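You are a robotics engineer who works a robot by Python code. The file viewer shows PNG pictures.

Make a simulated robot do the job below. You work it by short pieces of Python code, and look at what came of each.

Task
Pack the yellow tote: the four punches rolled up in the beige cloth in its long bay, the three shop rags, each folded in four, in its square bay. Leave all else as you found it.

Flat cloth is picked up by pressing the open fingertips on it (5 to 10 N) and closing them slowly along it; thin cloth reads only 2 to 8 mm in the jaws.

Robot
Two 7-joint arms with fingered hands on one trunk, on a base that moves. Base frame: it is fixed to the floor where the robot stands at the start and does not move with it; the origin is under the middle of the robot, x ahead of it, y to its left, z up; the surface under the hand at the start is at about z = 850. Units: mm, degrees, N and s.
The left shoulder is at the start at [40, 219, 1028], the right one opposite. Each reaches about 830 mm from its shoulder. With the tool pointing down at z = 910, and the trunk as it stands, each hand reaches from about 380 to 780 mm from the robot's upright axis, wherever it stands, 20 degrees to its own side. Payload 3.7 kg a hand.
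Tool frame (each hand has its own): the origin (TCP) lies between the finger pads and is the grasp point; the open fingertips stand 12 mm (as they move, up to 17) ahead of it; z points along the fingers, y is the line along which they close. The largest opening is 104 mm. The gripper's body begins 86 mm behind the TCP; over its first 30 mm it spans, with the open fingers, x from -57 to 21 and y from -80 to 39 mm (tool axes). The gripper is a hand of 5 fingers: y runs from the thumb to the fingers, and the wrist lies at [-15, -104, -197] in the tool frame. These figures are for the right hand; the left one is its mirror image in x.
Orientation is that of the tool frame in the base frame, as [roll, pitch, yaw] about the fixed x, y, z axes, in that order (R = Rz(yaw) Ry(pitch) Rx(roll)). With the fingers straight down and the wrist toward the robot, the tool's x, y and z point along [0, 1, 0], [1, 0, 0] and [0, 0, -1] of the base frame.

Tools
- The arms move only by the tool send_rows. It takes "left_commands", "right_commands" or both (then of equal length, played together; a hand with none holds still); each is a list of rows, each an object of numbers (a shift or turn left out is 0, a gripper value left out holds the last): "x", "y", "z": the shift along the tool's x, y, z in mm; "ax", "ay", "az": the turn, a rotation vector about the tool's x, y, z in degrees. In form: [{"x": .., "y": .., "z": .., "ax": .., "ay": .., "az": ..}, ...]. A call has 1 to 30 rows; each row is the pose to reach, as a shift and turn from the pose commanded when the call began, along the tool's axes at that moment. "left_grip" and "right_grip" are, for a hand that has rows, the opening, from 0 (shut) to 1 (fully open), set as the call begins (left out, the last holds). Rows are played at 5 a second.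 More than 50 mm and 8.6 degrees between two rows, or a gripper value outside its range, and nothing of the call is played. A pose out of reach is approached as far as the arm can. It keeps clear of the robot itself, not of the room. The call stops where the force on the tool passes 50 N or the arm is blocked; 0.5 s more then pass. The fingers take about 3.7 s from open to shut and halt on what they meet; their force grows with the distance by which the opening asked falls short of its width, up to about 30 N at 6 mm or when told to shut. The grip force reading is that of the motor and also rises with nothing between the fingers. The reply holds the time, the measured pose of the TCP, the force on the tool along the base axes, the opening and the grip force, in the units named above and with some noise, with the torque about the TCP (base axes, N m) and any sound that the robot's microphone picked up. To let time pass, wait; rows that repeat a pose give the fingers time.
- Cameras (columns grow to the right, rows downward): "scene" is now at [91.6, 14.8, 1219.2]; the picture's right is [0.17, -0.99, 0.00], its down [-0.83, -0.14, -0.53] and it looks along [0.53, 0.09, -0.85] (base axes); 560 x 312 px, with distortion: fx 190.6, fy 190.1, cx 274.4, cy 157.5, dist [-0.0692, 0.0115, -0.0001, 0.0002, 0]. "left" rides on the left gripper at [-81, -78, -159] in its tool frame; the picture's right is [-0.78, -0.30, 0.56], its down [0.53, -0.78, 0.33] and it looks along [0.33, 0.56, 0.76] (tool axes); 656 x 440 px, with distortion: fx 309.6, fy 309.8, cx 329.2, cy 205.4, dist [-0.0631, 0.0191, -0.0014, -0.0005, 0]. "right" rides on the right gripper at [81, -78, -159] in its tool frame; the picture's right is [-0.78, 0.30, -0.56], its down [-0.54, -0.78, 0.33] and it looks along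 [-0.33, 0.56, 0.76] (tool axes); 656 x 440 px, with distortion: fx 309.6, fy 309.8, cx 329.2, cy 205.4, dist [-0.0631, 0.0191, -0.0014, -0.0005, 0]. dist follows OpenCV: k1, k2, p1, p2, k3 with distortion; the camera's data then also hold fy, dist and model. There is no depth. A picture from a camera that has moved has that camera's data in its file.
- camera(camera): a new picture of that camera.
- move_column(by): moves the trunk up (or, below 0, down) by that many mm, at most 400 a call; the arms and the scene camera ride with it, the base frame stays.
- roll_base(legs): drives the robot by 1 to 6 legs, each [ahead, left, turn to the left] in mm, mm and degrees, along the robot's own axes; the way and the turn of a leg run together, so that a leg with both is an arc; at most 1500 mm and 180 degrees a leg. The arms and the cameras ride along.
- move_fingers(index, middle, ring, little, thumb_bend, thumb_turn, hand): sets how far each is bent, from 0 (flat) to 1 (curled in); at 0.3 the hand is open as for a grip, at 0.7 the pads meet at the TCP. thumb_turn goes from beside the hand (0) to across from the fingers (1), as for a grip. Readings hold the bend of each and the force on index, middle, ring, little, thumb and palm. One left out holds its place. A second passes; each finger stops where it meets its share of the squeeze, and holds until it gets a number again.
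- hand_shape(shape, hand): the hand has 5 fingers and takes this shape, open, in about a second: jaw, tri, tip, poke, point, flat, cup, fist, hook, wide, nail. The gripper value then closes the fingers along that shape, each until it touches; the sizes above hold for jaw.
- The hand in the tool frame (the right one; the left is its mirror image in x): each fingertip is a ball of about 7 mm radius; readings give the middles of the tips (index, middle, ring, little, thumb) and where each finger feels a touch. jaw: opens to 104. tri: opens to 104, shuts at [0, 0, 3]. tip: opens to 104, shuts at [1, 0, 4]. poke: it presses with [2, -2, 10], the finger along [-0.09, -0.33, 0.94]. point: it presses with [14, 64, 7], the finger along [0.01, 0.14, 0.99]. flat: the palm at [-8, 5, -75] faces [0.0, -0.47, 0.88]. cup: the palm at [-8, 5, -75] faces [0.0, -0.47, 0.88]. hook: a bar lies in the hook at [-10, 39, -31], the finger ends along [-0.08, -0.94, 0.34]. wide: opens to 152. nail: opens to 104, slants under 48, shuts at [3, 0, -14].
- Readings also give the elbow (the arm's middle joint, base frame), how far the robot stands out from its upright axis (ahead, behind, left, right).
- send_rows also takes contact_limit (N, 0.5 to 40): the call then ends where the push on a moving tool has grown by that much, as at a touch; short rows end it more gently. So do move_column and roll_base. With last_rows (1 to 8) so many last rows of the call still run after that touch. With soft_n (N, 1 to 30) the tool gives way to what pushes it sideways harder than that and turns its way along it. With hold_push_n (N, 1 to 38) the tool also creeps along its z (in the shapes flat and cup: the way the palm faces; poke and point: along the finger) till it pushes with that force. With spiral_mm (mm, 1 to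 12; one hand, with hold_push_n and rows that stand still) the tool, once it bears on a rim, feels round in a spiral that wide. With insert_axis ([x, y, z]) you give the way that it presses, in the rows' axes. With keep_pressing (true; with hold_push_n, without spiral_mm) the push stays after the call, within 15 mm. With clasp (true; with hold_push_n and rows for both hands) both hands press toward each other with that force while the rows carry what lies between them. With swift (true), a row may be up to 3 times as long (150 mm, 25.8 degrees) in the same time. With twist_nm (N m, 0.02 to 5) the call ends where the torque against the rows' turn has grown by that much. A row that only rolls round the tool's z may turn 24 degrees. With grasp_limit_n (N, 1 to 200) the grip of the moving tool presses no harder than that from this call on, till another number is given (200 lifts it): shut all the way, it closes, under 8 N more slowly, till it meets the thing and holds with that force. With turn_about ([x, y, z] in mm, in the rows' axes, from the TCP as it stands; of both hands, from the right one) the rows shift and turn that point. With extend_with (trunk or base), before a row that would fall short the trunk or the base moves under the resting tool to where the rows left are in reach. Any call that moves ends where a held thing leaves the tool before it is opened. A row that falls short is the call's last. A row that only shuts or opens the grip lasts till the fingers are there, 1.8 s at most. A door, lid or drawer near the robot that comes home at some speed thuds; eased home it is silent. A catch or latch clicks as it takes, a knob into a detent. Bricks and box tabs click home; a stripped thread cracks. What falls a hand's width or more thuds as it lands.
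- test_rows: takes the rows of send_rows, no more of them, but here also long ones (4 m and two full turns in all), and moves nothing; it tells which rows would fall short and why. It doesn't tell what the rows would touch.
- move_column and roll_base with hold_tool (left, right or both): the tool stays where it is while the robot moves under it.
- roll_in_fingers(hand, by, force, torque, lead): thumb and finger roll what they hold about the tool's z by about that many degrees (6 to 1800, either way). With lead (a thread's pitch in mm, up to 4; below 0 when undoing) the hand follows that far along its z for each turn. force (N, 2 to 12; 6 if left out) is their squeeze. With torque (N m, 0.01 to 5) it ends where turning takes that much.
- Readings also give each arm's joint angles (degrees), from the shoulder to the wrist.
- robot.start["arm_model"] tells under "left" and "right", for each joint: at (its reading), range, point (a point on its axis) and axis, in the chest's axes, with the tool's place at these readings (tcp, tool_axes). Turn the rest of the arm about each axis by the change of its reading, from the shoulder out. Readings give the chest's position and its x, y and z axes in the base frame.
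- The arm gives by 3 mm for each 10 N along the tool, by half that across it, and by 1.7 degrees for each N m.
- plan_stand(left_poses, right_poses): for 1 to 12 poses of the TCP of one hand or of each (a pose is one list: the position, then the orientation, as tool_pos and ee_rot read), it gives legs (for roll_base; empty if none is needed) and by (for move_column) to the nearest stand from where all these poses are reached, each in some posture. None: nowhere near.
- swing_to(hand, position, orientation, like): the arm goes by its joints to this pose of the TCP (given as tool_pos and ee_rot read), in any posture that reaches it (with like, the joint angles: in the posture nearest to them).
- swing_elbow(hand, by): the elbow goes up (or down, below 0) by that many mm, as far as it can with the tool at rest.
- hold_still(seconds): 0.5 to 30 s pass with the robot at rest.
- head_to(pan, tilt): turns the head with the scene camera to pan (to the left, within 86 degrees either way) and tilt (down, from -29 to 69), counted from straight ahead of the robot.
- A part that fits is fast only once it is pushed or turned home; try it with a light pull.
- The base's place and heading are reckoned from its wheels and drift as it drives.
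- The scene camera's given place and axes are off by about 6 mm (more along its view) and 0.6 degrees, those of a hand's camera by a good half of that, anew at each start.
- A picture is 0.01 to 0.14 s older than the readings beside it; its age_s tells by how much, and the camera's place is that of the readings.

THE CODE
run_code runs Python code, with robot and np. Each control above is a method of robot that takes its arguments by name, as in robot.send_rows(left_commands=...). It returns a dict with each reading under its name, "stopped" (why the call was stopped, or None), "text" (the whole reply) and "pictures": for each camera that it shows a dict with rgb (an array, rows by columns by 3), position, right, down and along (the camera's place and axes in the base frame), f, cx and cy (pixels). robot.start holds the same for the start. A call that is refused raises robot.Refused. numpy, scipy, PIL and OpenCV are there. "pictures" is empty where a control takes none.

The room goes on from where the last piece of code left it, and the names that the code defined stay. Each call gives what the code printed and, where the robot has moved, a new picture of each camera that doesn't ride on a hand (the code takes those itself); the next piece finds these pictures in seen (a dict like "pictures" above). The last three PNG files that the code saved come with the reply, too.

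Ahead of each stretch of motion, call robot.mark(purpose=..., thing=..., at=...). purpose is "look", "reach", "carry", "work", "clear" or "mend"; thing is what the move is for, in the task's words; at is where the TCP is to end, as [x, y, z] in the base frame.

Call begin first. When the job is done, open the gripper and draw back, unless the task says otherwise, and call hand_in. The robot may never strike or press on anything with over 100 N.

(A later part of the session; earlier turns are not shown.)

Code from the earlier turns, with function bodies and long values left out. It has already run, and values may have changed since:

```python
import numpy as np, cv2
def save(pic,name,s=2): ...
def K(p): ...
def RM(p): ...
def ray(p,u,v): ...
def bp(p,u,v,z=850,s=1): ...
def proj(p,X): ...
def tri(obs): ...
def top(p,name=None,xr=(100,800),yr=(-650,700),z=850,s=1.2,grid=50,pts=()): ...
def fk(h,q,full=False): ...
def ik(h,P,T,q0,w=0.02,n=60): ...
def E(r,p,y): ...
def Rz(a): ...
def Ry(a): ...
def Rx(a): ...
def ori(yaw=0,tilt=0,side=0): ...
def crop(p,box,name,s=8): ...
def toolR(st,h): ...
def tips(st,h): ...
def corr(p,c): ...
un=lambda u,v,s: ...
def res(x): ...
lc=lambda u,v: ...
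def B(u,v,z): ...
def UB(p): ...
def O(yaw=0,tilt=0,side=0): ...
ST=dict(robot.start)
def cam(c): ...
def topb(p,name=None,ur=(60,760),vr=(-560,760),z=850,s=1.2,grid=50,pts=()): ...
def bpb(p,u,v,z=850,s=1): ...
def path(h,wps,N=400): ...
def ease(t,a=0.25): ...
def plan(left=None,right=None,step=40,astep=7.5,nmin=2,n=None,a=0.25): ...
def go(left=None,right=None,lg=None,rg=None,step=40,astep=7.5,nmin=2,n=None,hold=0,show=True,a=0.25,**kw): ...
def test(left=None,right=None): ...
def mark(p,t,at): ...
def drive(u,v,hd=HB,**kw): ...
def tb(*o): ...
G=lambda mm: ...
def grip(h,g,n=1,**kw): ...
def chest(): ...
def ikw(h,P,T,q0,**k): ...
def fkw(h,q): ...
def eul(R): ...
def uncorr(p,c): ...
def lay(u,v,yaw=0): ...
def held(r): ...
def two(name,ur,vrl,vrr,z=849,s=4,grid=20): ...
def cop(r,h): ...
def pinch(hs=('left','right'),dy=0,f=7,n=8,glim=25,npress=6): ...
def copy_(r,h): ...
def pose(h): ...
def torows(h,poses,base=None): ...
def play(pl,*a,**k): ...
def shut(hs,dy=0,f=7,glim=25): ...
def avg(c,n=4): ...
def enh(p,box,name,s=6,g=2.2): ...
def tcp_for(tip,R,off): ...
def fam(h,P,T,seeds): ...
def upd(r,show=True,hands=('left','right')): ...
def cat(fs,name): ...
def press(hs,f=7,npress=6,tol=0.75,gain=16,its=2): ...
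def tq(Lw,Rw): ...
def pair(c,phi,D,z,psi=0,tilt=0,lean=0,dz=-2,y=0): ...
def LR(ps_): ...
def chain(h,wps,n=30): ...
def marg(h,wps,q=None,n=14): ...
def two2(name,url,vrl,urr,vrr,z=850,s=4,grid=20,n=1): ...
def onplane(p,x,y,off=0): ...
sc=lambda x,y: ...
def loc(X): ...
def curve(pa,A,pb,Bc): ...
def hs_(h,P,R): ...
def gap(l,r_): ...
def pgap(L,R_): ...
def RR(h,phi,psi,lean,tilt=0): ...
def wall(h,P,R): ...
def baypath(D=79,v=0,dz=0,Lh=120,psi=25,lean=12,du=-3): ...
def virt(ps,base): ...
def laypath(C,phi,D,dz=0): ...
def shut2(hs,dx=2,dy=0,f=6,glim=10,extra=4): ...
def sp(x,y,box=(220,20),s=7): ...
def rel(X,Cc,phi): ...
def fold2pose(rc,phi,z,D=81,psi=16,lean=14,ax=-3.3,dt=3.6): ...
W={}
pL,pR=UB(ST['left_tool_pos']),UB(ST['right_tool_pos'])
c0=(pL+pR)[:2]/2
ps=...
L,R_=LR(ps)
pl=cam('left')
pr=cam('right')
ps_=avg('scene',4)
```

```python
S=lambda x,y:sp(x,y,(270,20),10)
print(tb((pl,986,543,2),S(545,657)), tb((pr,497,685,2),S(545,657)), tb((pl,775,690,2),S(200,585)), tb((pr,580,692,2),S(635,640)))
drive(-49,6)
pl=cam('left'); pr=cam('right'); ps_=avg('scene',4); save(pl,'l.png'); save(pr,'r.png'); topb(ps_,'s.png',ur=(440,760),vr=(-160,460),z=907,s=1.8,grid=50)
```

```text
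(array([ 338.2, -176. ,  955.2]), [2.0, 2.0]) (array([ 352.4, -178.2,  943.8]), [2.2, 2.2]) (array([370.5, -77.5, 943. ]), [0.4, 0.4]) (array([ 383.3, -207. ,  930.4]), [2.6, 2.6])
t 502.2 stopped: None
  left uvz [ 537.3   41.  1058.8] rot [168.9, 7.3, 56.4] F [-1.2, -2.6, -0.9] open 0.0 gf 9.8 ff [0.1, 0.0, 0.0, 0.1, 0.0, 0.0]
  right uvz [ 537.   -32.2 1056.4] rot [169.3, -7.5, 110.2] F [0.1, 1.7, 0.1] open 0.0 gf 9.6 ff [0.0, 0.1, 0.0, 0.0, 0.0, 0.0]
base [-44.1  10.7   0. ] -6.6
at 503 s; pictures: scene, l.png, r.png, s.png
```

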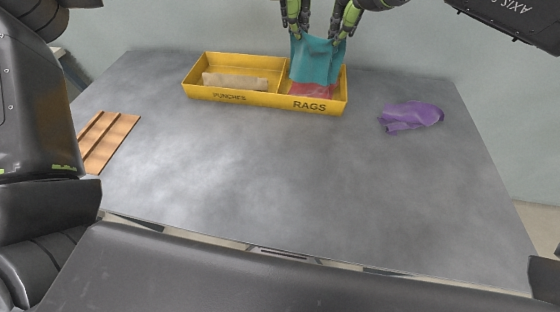

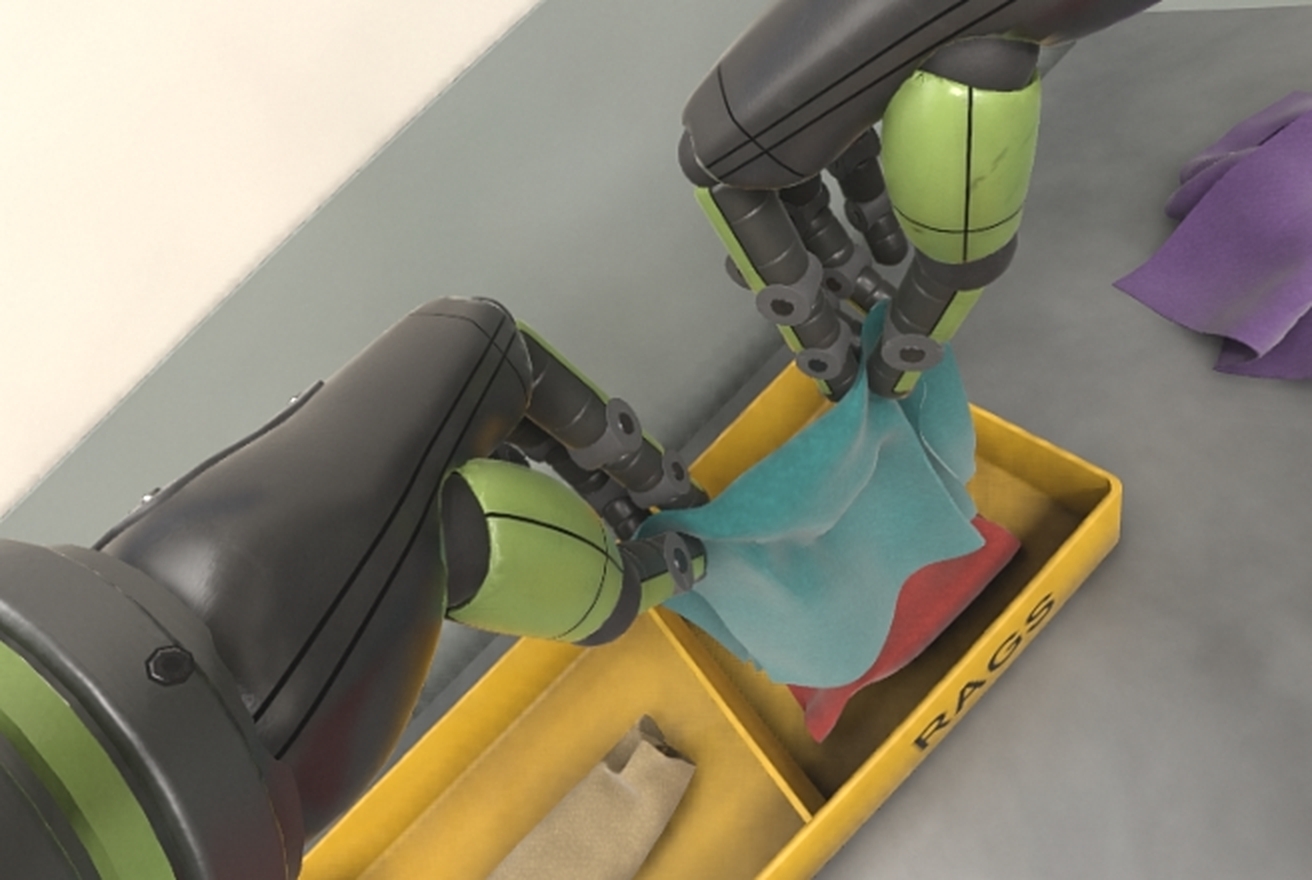

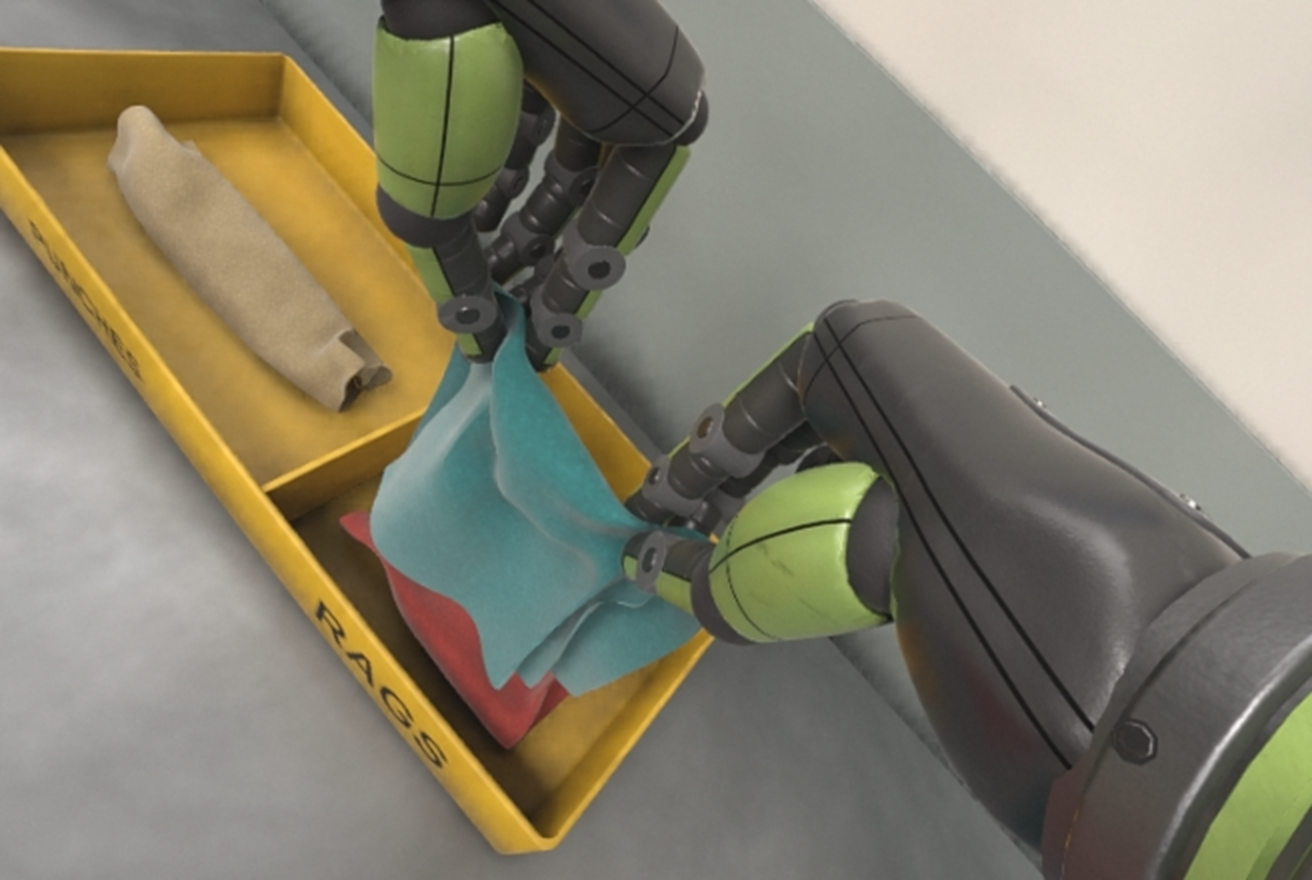

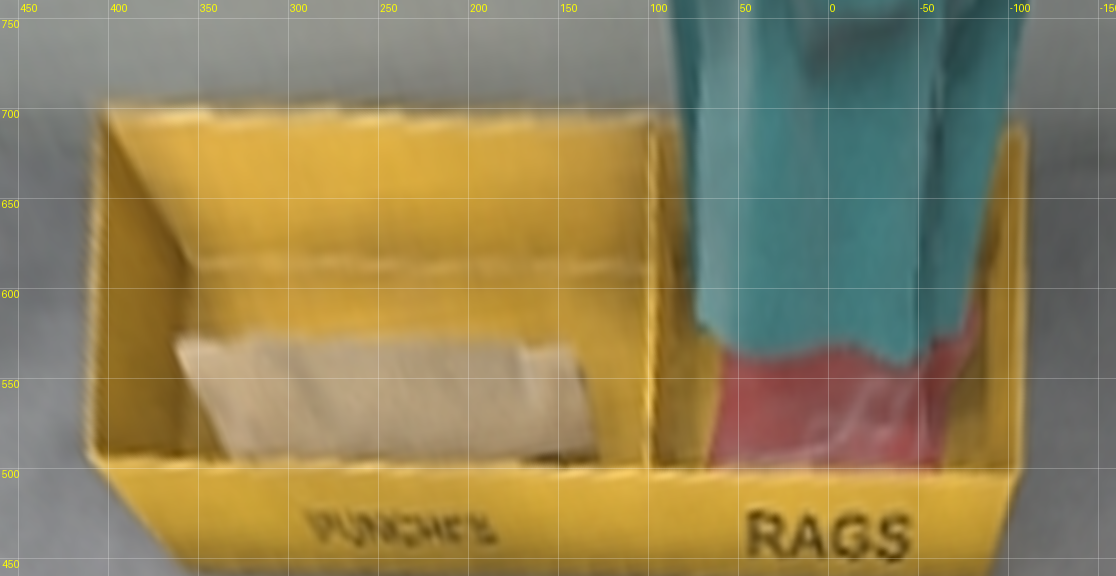

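```python
def baypath2(D,v,zt,zf,psi=23,lean=13,du=-3,t=28):
    return [pair((645+du,v),0,D,zt+42,psi,t-5,lean),pair((681+du,v),0,D,zt+14,psi,t,lean),pair((662+du,v),0,D,zt-1,psi,t,lean),pair((632+du,v),0,D,zt-12,psi,t,lean),pair((598+du,v),0,D,zt-35,psi,t-4,lean),pair((570+du,v),0,D,zt-64,psi,14,lean),pair((548+du,v),0,D,zf,psi,5,lean)]
ps=baypath2(73,-2,981,891); L,R_=LR(ps); print(pgap(L,R_),tq(L,R_))
for l,r_ in ps[-2:]: print(wall('left',*l),wall('right',*r_))
r=go(L[:2],R_[:2],step=22,astep=5)
pl=cam('left'); pr=cam('right'); save(pl,'l.png'); save(pr,'r.png'); enh(avg('scene',3),(270,20,370,110),'s.png',9,1.0)
```

```text
(12.3, 0, 0) every row is in reach
(30.4, 0, 16) (25.6, 0, 16)
(3.6, 0, 16) (-1.2, 0, 16)
t 505.8 stopped: None
  left uvz [677.8  32.9 995.1] rot [154.5, 1.2, 57.0] F [-1.5, -2.8, -1.0] open 0.0 gf 9.8 ff [0.0, 0.0, 0.0, 0.0, 0.1, 0.0]
  right uvz [678.3 -37.3 992.7] rot [154.4, -1.3, 109.7] F [0.7, 1.6, -0.6] open 0.0 gf 10.4 ff [0.0, 0.0, 0.0, 0.1, 0.1, 0.1]
at 506 s; pictures: scene, l.png, r.png, s.png
```

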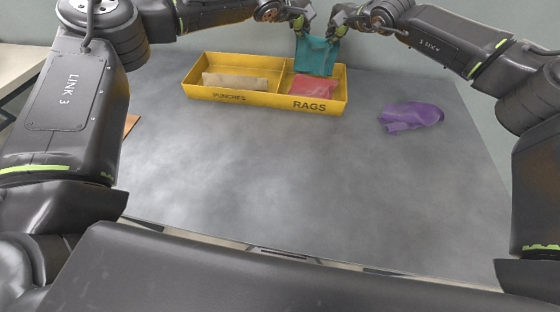

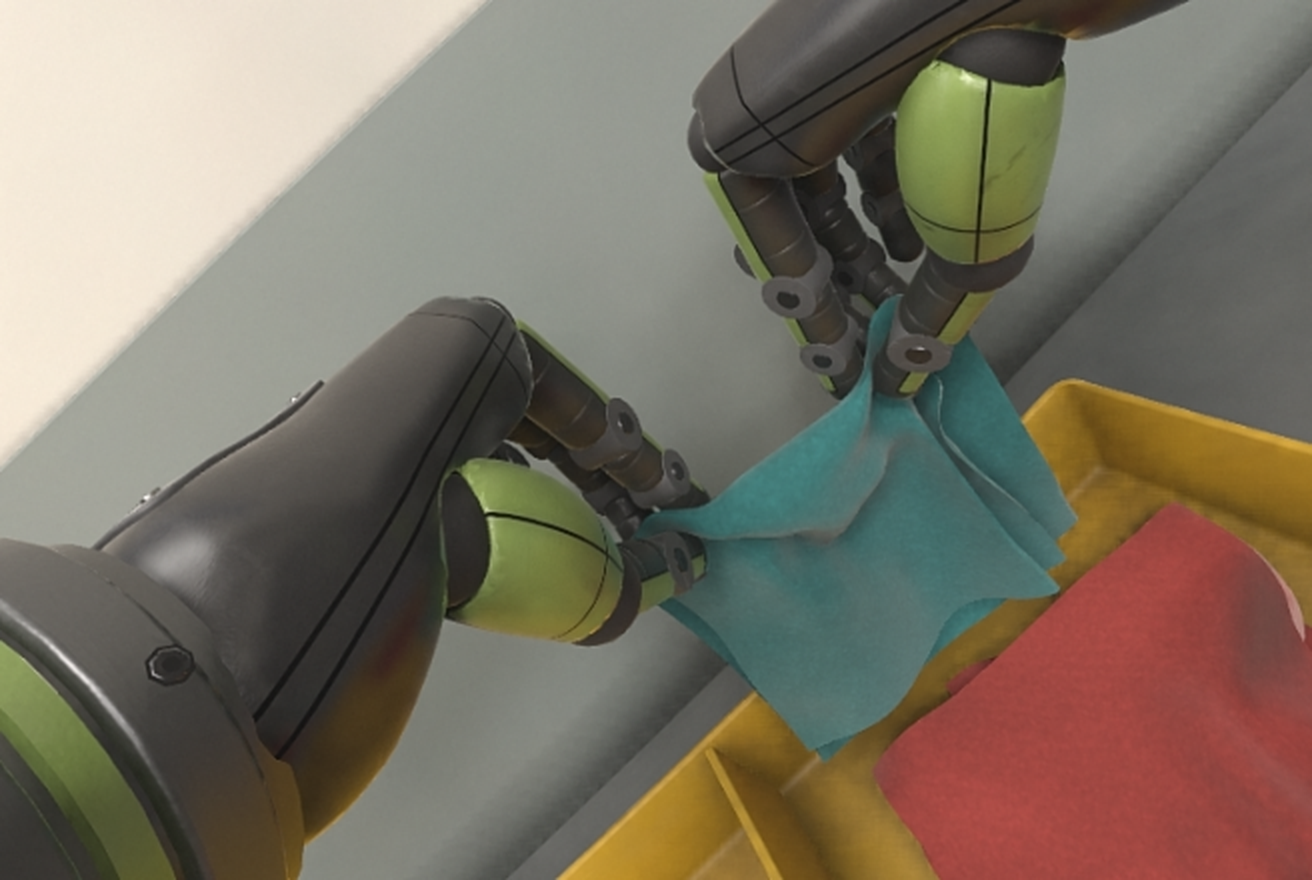

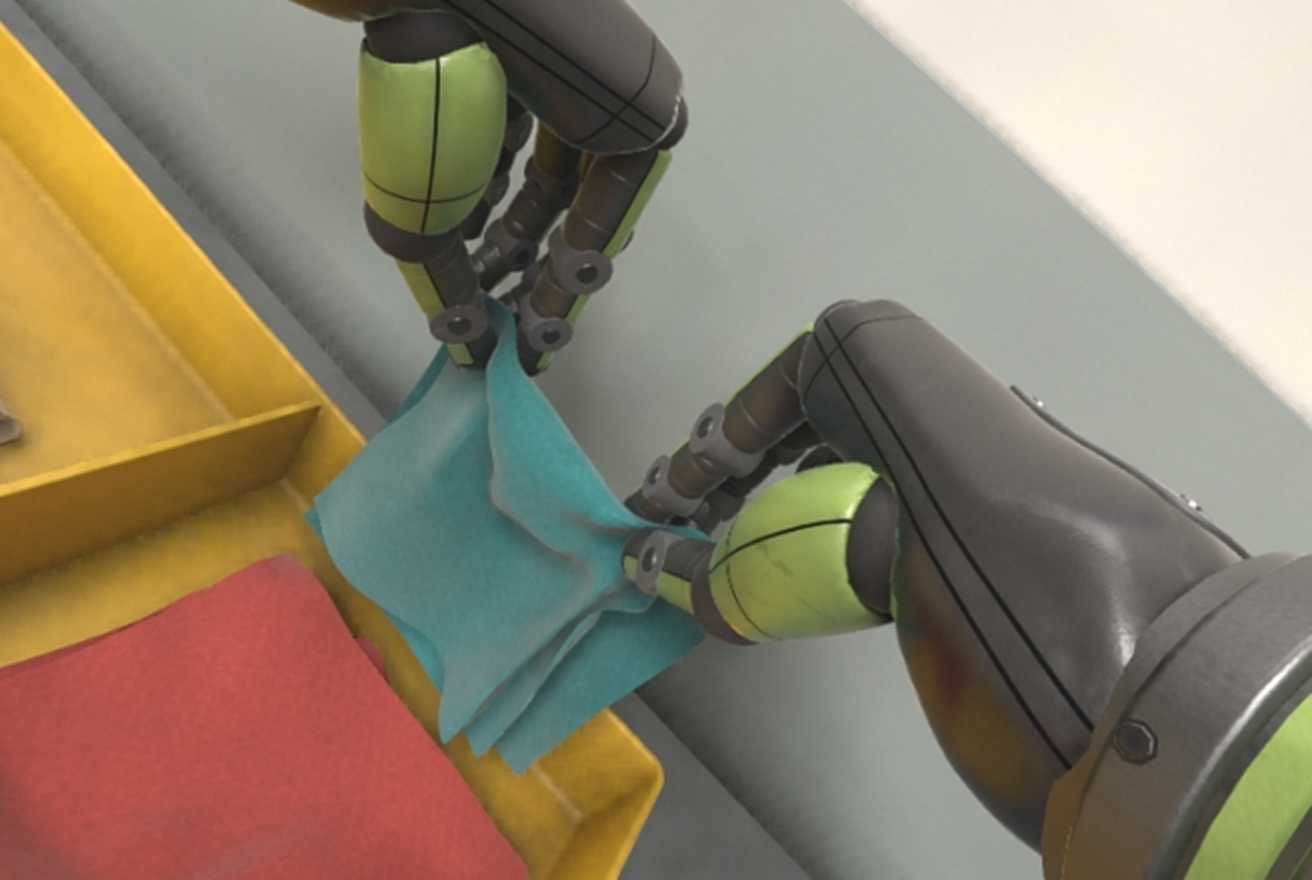

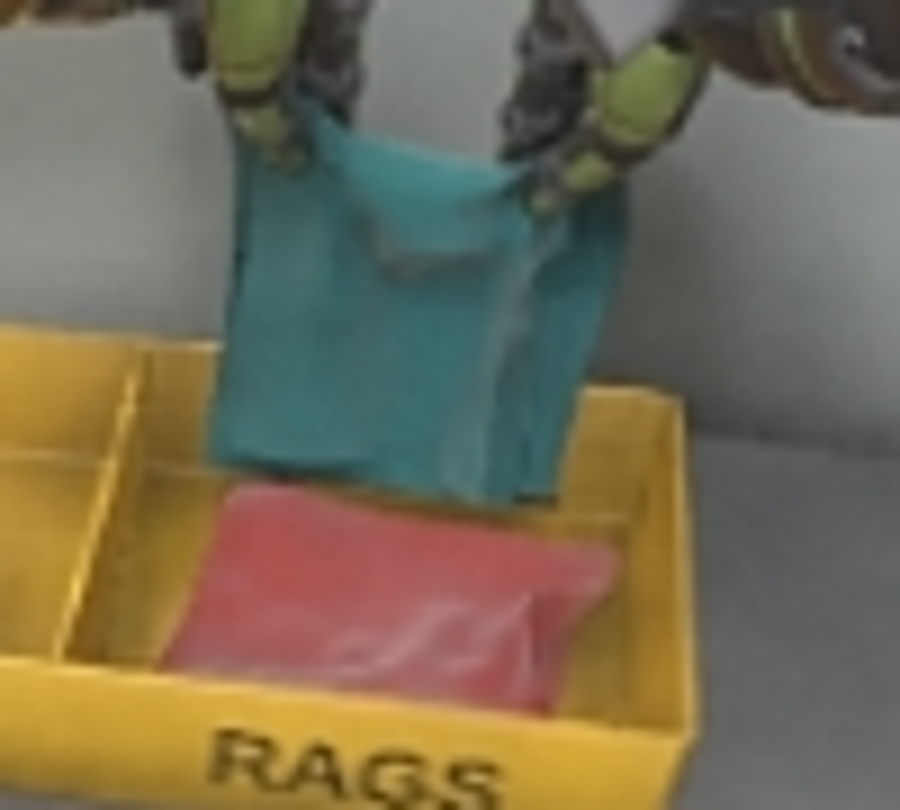

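```python
r=go(L[2:5],R_[2:5],step=9,astep=4,a=0.12)
pl=cam('left'); pr=cam('right'); save(pl,'l.png'); save(pr,'r.png'); enh(avg('scene',3),(270,30,370,120),'s.png',9,1.0)
```

```text
t 508.8 stopped: None
  left uvz [595.   34.1 945.6] rot [157.8, 2.8, 57.2] F [-1.5, -3.6, -1.1] open 0.0 gf 10.4 ff [0.0, 0.0, 0.1, 0.0, 0.0, 0.0]
  right uvz [594.5 -38.2 943.1] rot [158.0, -2.8, 109.3] F [0.6, 2.4, -0.4] open 0.0 gf 9.8 ff [0.0, 0.1, 0.0, 0.0, 0.1, 0.0]
at 509 s; pictures: scene, l.png, r.png, s.png
```

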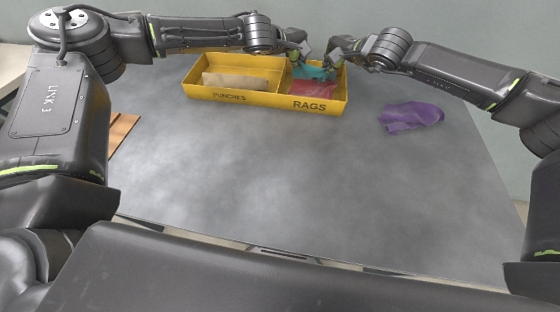

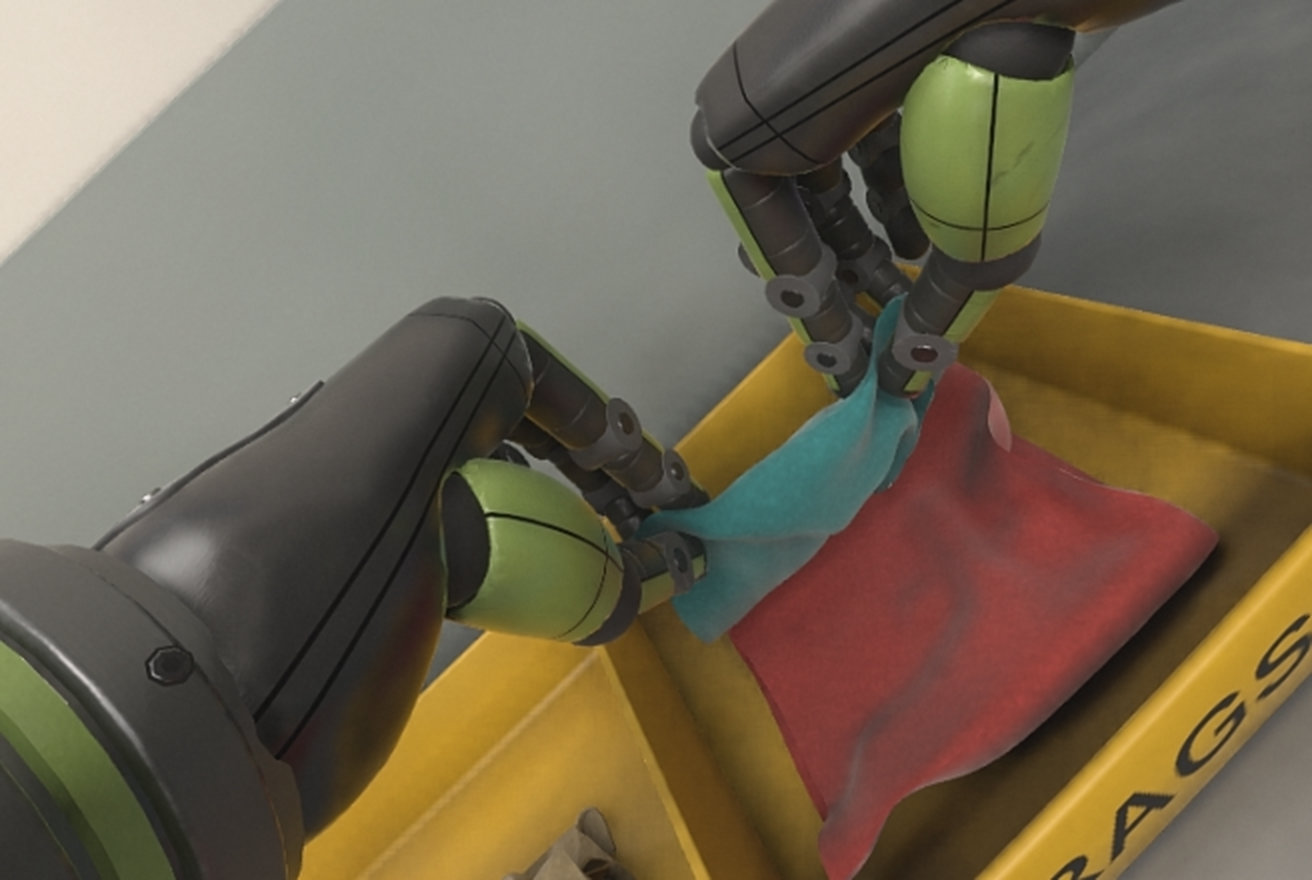

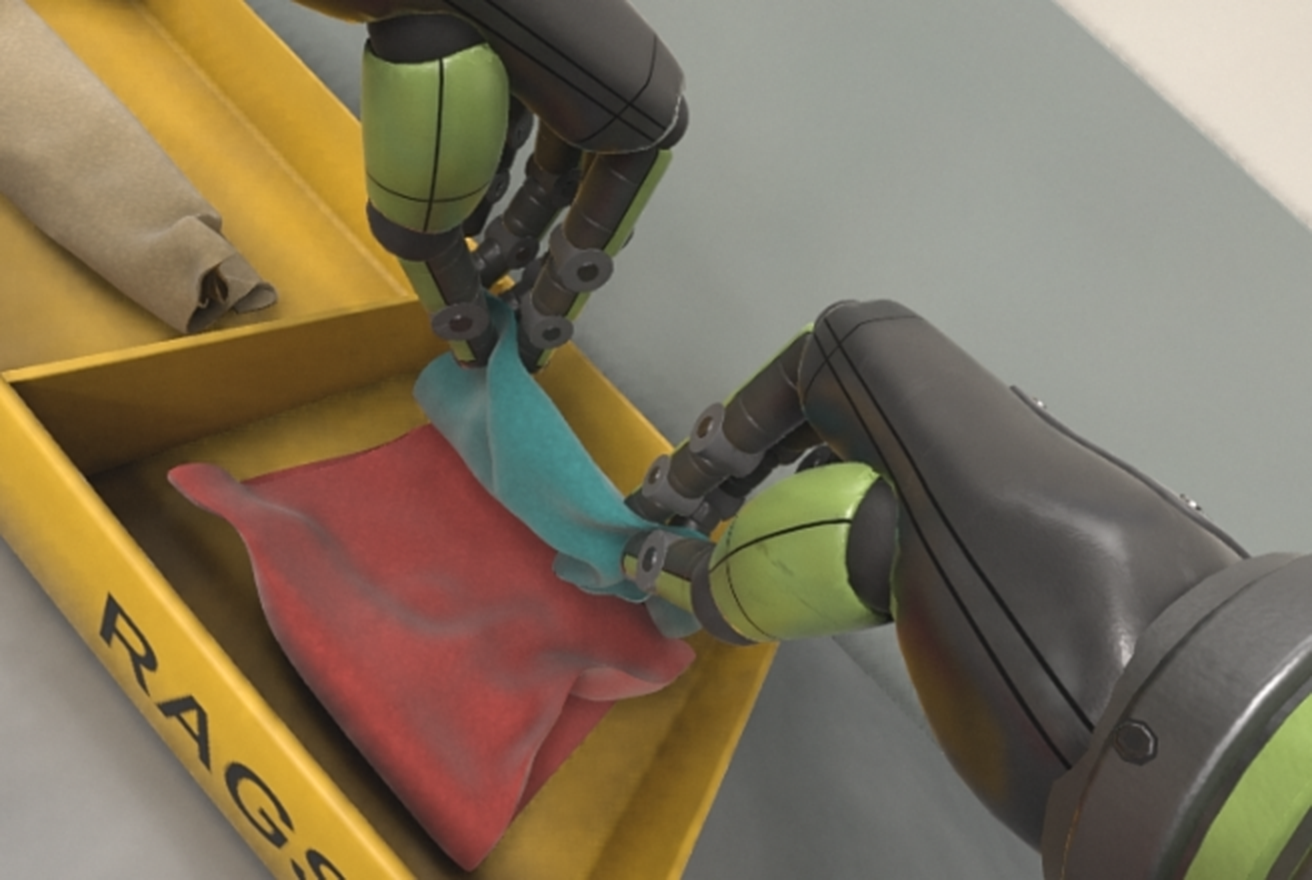

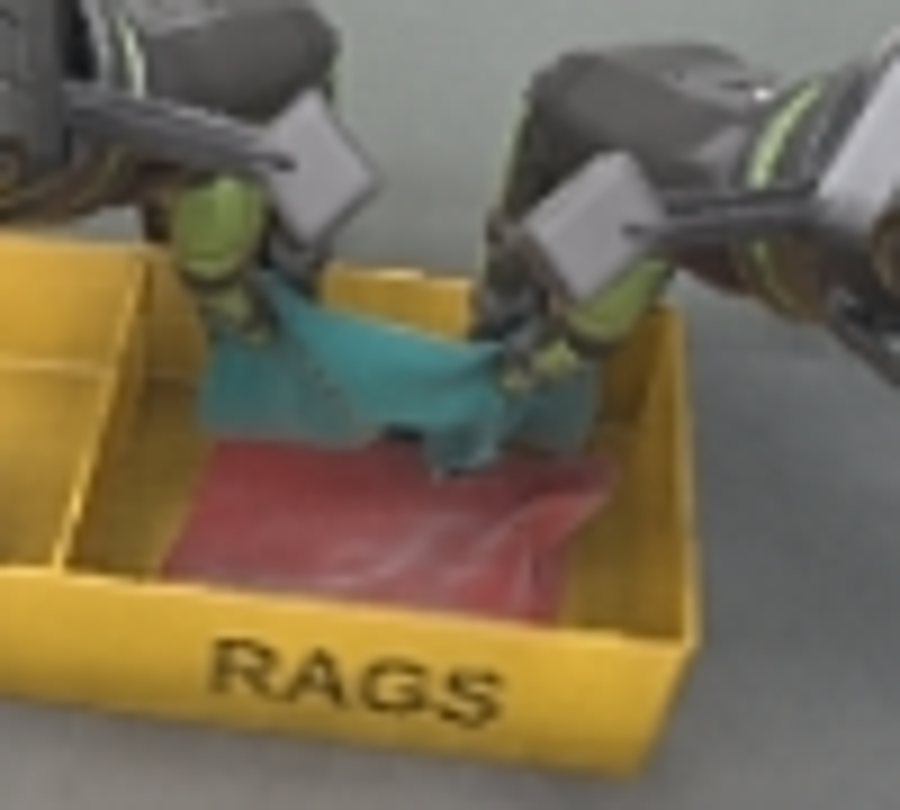

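```python
ps=baypath2(72,-2,981,890); L,R_=LR(ps)
r=go(L[5:],R_[5:],step=10,astep=4,a=0.2,contact_limit=8)
pl=cam('left'); pr=cam('right'); save(pl,'l.png'); save(pr,'r.png'); enh(avg('scene',3),(270,30,370,120),'s.png',9,1.0)
```

```text
t 512.7 stopped: None
  left uvz [544.8  34.9 890.1] rot [175.1, 11.3, 59.1] F [-0.5, -2.5, -0.8] open 0.0 gf 9.0 ff [0.1, 0.0, 0.0, 0.0, 0.1, 0.0]
  right uvz [545.2 -39.  889.2] rot [175.2, -11.0, 107.2] F [0.6, 1.9, 0.6] open 0.0 gf 10.2 ff [0.0, 0.1, 0.1, 0.0, 0.1, 0.0]
at 513 s; pictures: scene, l.png, r.png, s.png
```

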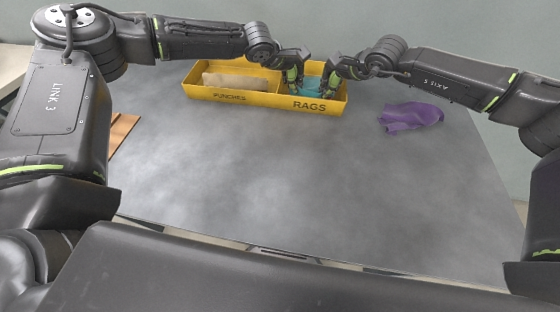

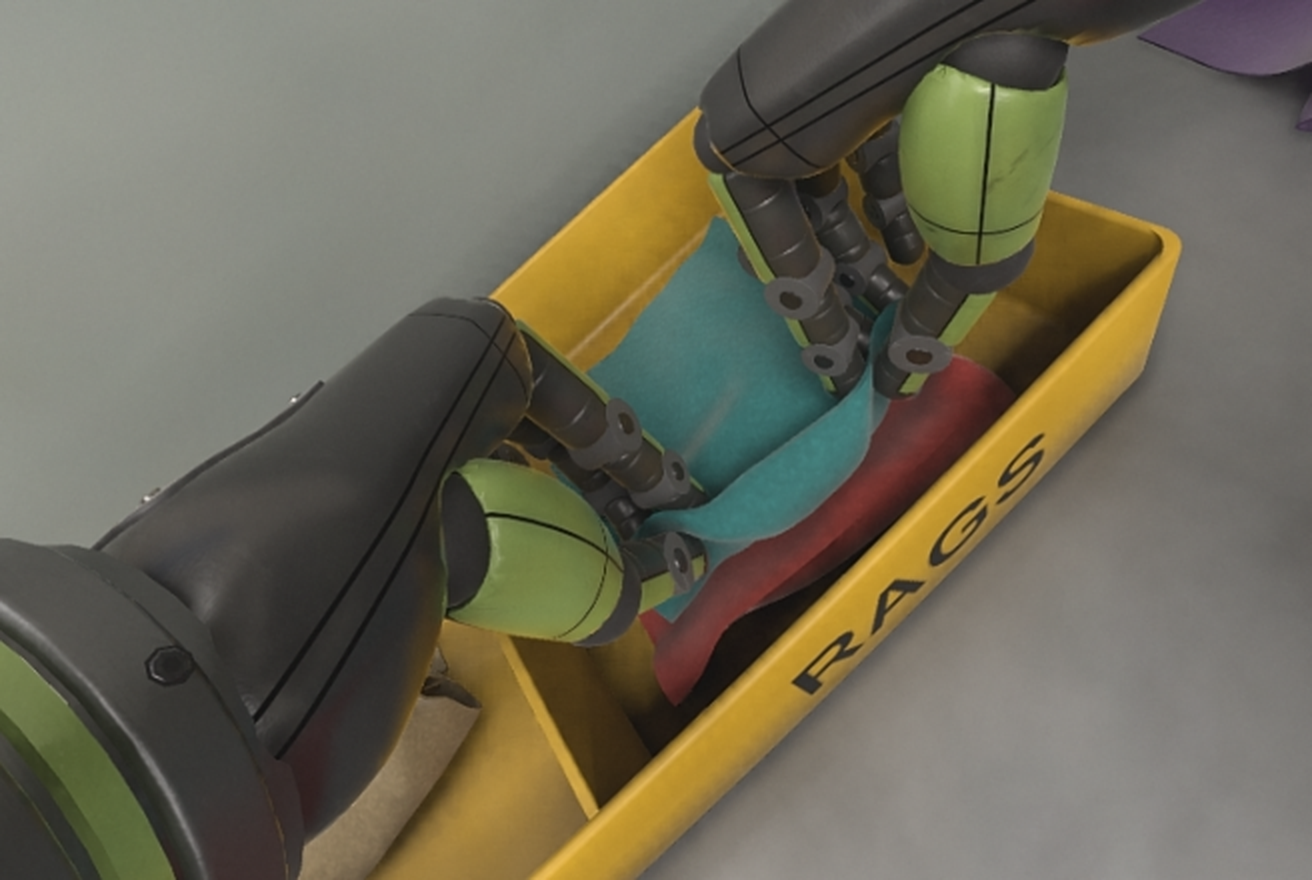

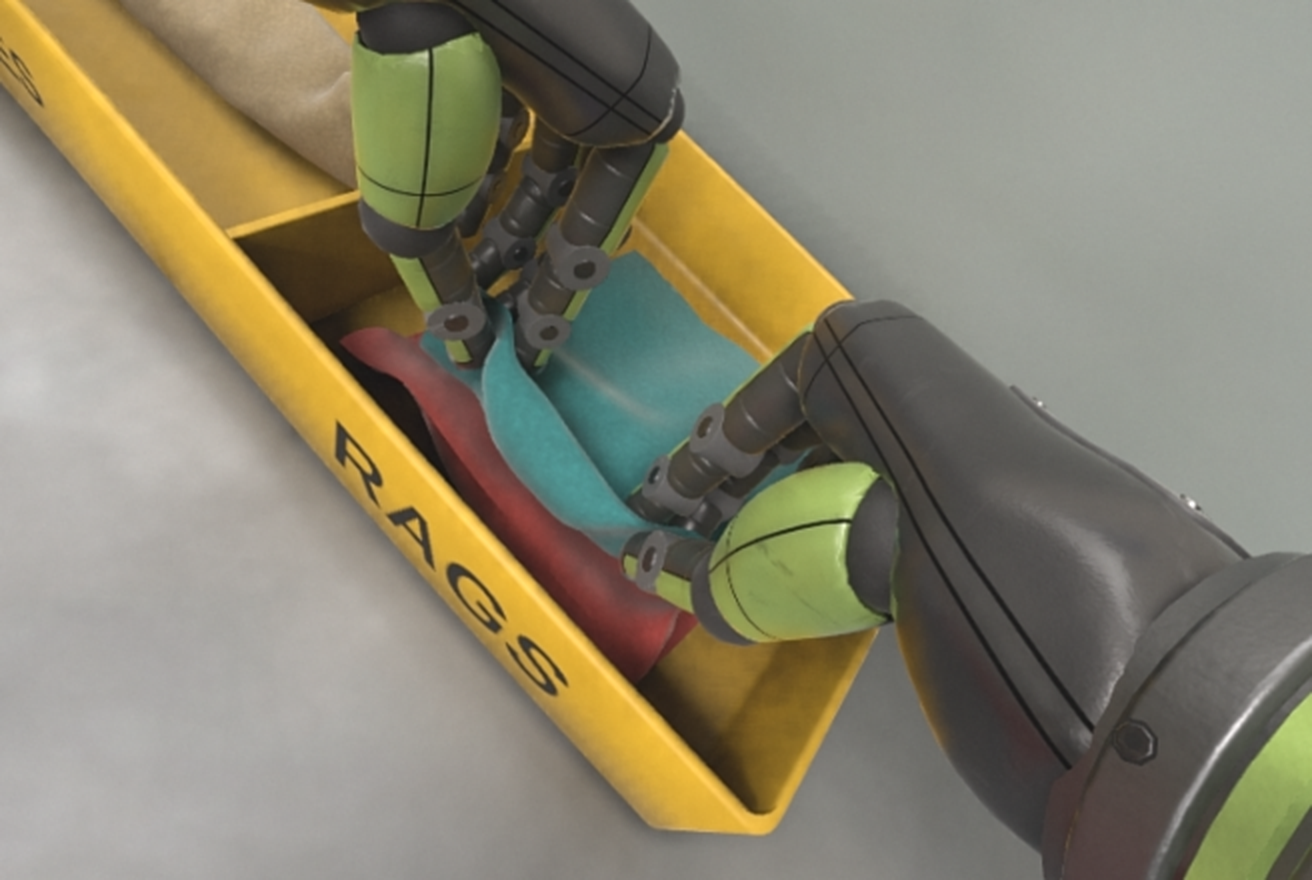

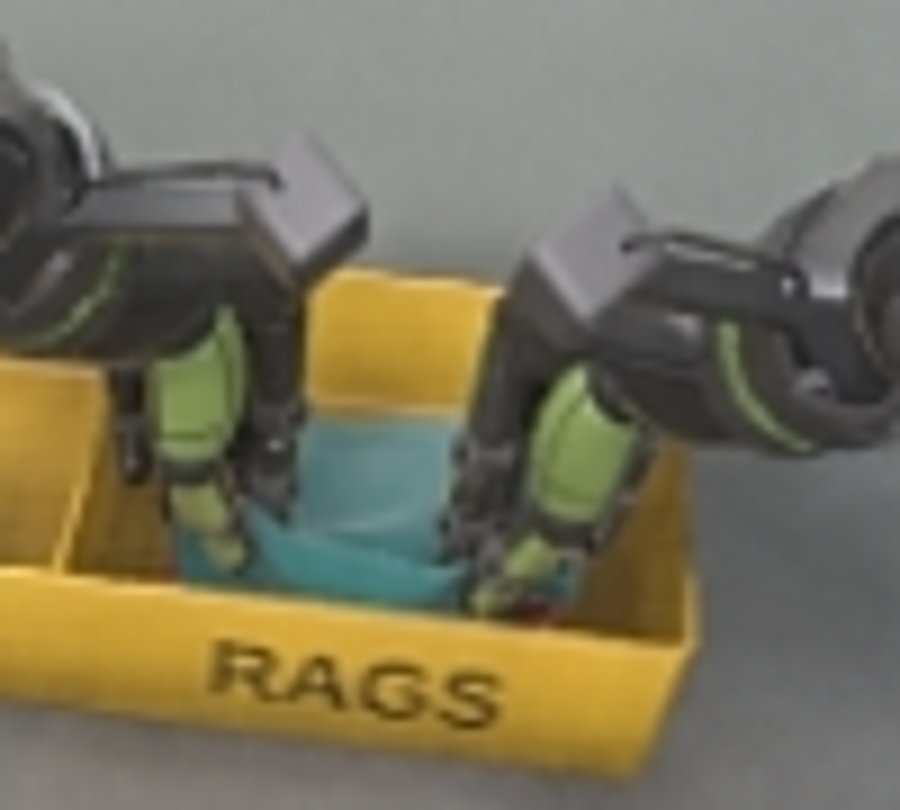

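```python
ps=[pair((542,-2),0,72,889,23,1,13),pair((534,-2),0,73,894,23,-4,13),pair((529,-2),0,74,910,23,-5,13)]
L,R_=LR(ps); print(pgap(L,R_))
mark('clear','teal shop rag',B(520,-40,990))
r=go(L,R_,lg=G(20),rg=G(20),n=8,contact_limit=8)
pl=cam('left'); pr=cam('right'); save(pl,'l.png'); save(pr,'r.png')
```

```text
(11.4, 0, 0)
t 515.6 stopped: None
  left uvz [529.6  35.4 909.7] rot [-174.8, 14.9, 62.1] F [0.5, 0.4, -0.6] open 19.9 gf 0.1 ff [0.1, 0.0, 0.0, 0.0, 0.0, 0.0]
  right uvz [528.7 -38.4 907.9] rot [-175.4, -14.7, 105.0] F [-0.1, -0.2, -0.1] open 21.0 gf 0.1 ff [0.0, 0.0, 0.0, 0.0, 0.0, 0.1]
at 516 s; pictures: scene, l.png, r.png
```

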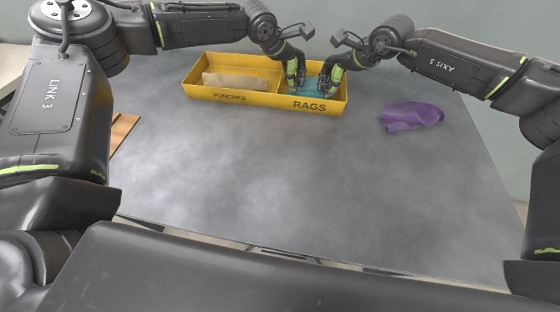

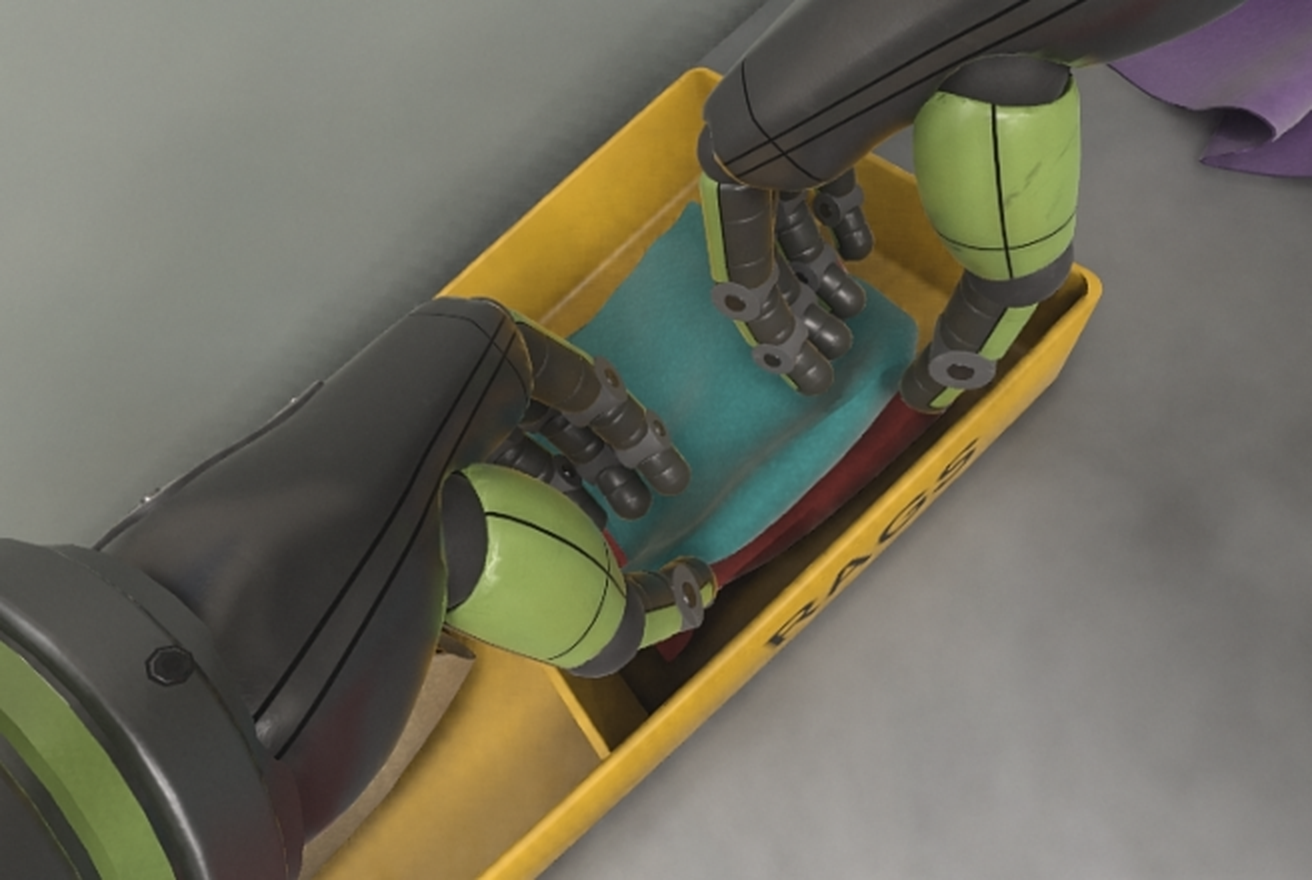

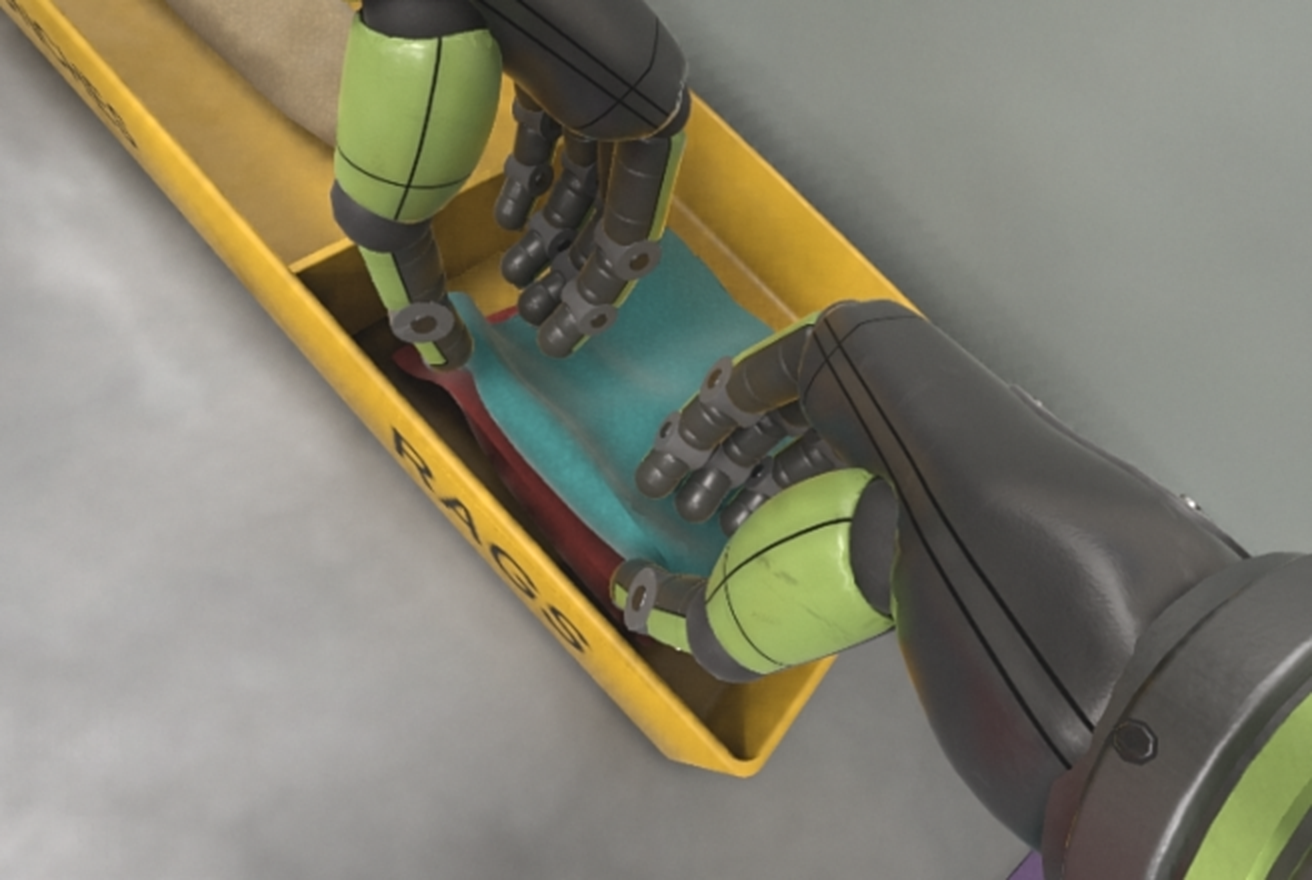

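```python
ps=[pair((527,-2),0,80,950,22,-4,12),pair((500,-15),-2,160,990,10,0,5),pair((470,-35),-5,238,1000,0,0,0)]
L,R_=LR(ps); print(pgap(L,R_),tq(L,R_))
mark('clear','teal shop rag',R_[-1][0])
r=go(L,R_,lg=G(45),rg=G(45),step=25,astep=6)
pl=avg('left',3); pr=avg('right',3); ps_=avg('scene',3)
topb(pl,'_l.png',ur=(480,720),vr=(-120,120),z=865,s=3,grid=20); topb(pr,'_r.png',ur=(480,720),vr=(-120,120),z=865,s=3,grid=20); cat(['_l.png','_r.png'],'t.png')
save(pr,'r.png'); save(pl,'l.png')
```

```text
(10.9, 0, 0) every row is in reach
t 518.7 stopped: None
  left uvz [ 479.7   83.6 1000.2] rot [179.9, -0.1, 78.0] F [-0.1, -0.3, -0.3] open 44.0 gf 0.1 ff [0.0, 0.0, 0.1, 0.1, 0.0, 0.0]
  right uvz [ 460.4 -154.1  998. ] rot [-179.5, 0.1, 78.7] F [-0.3, -0.3, -0.2] open 45.1 gf 0.0 ff [0.0, 0.0, 0.1, 0.0, 0.0, 0.1]
at 519 s; pictures: scene, t.png, r.png, l.png
```

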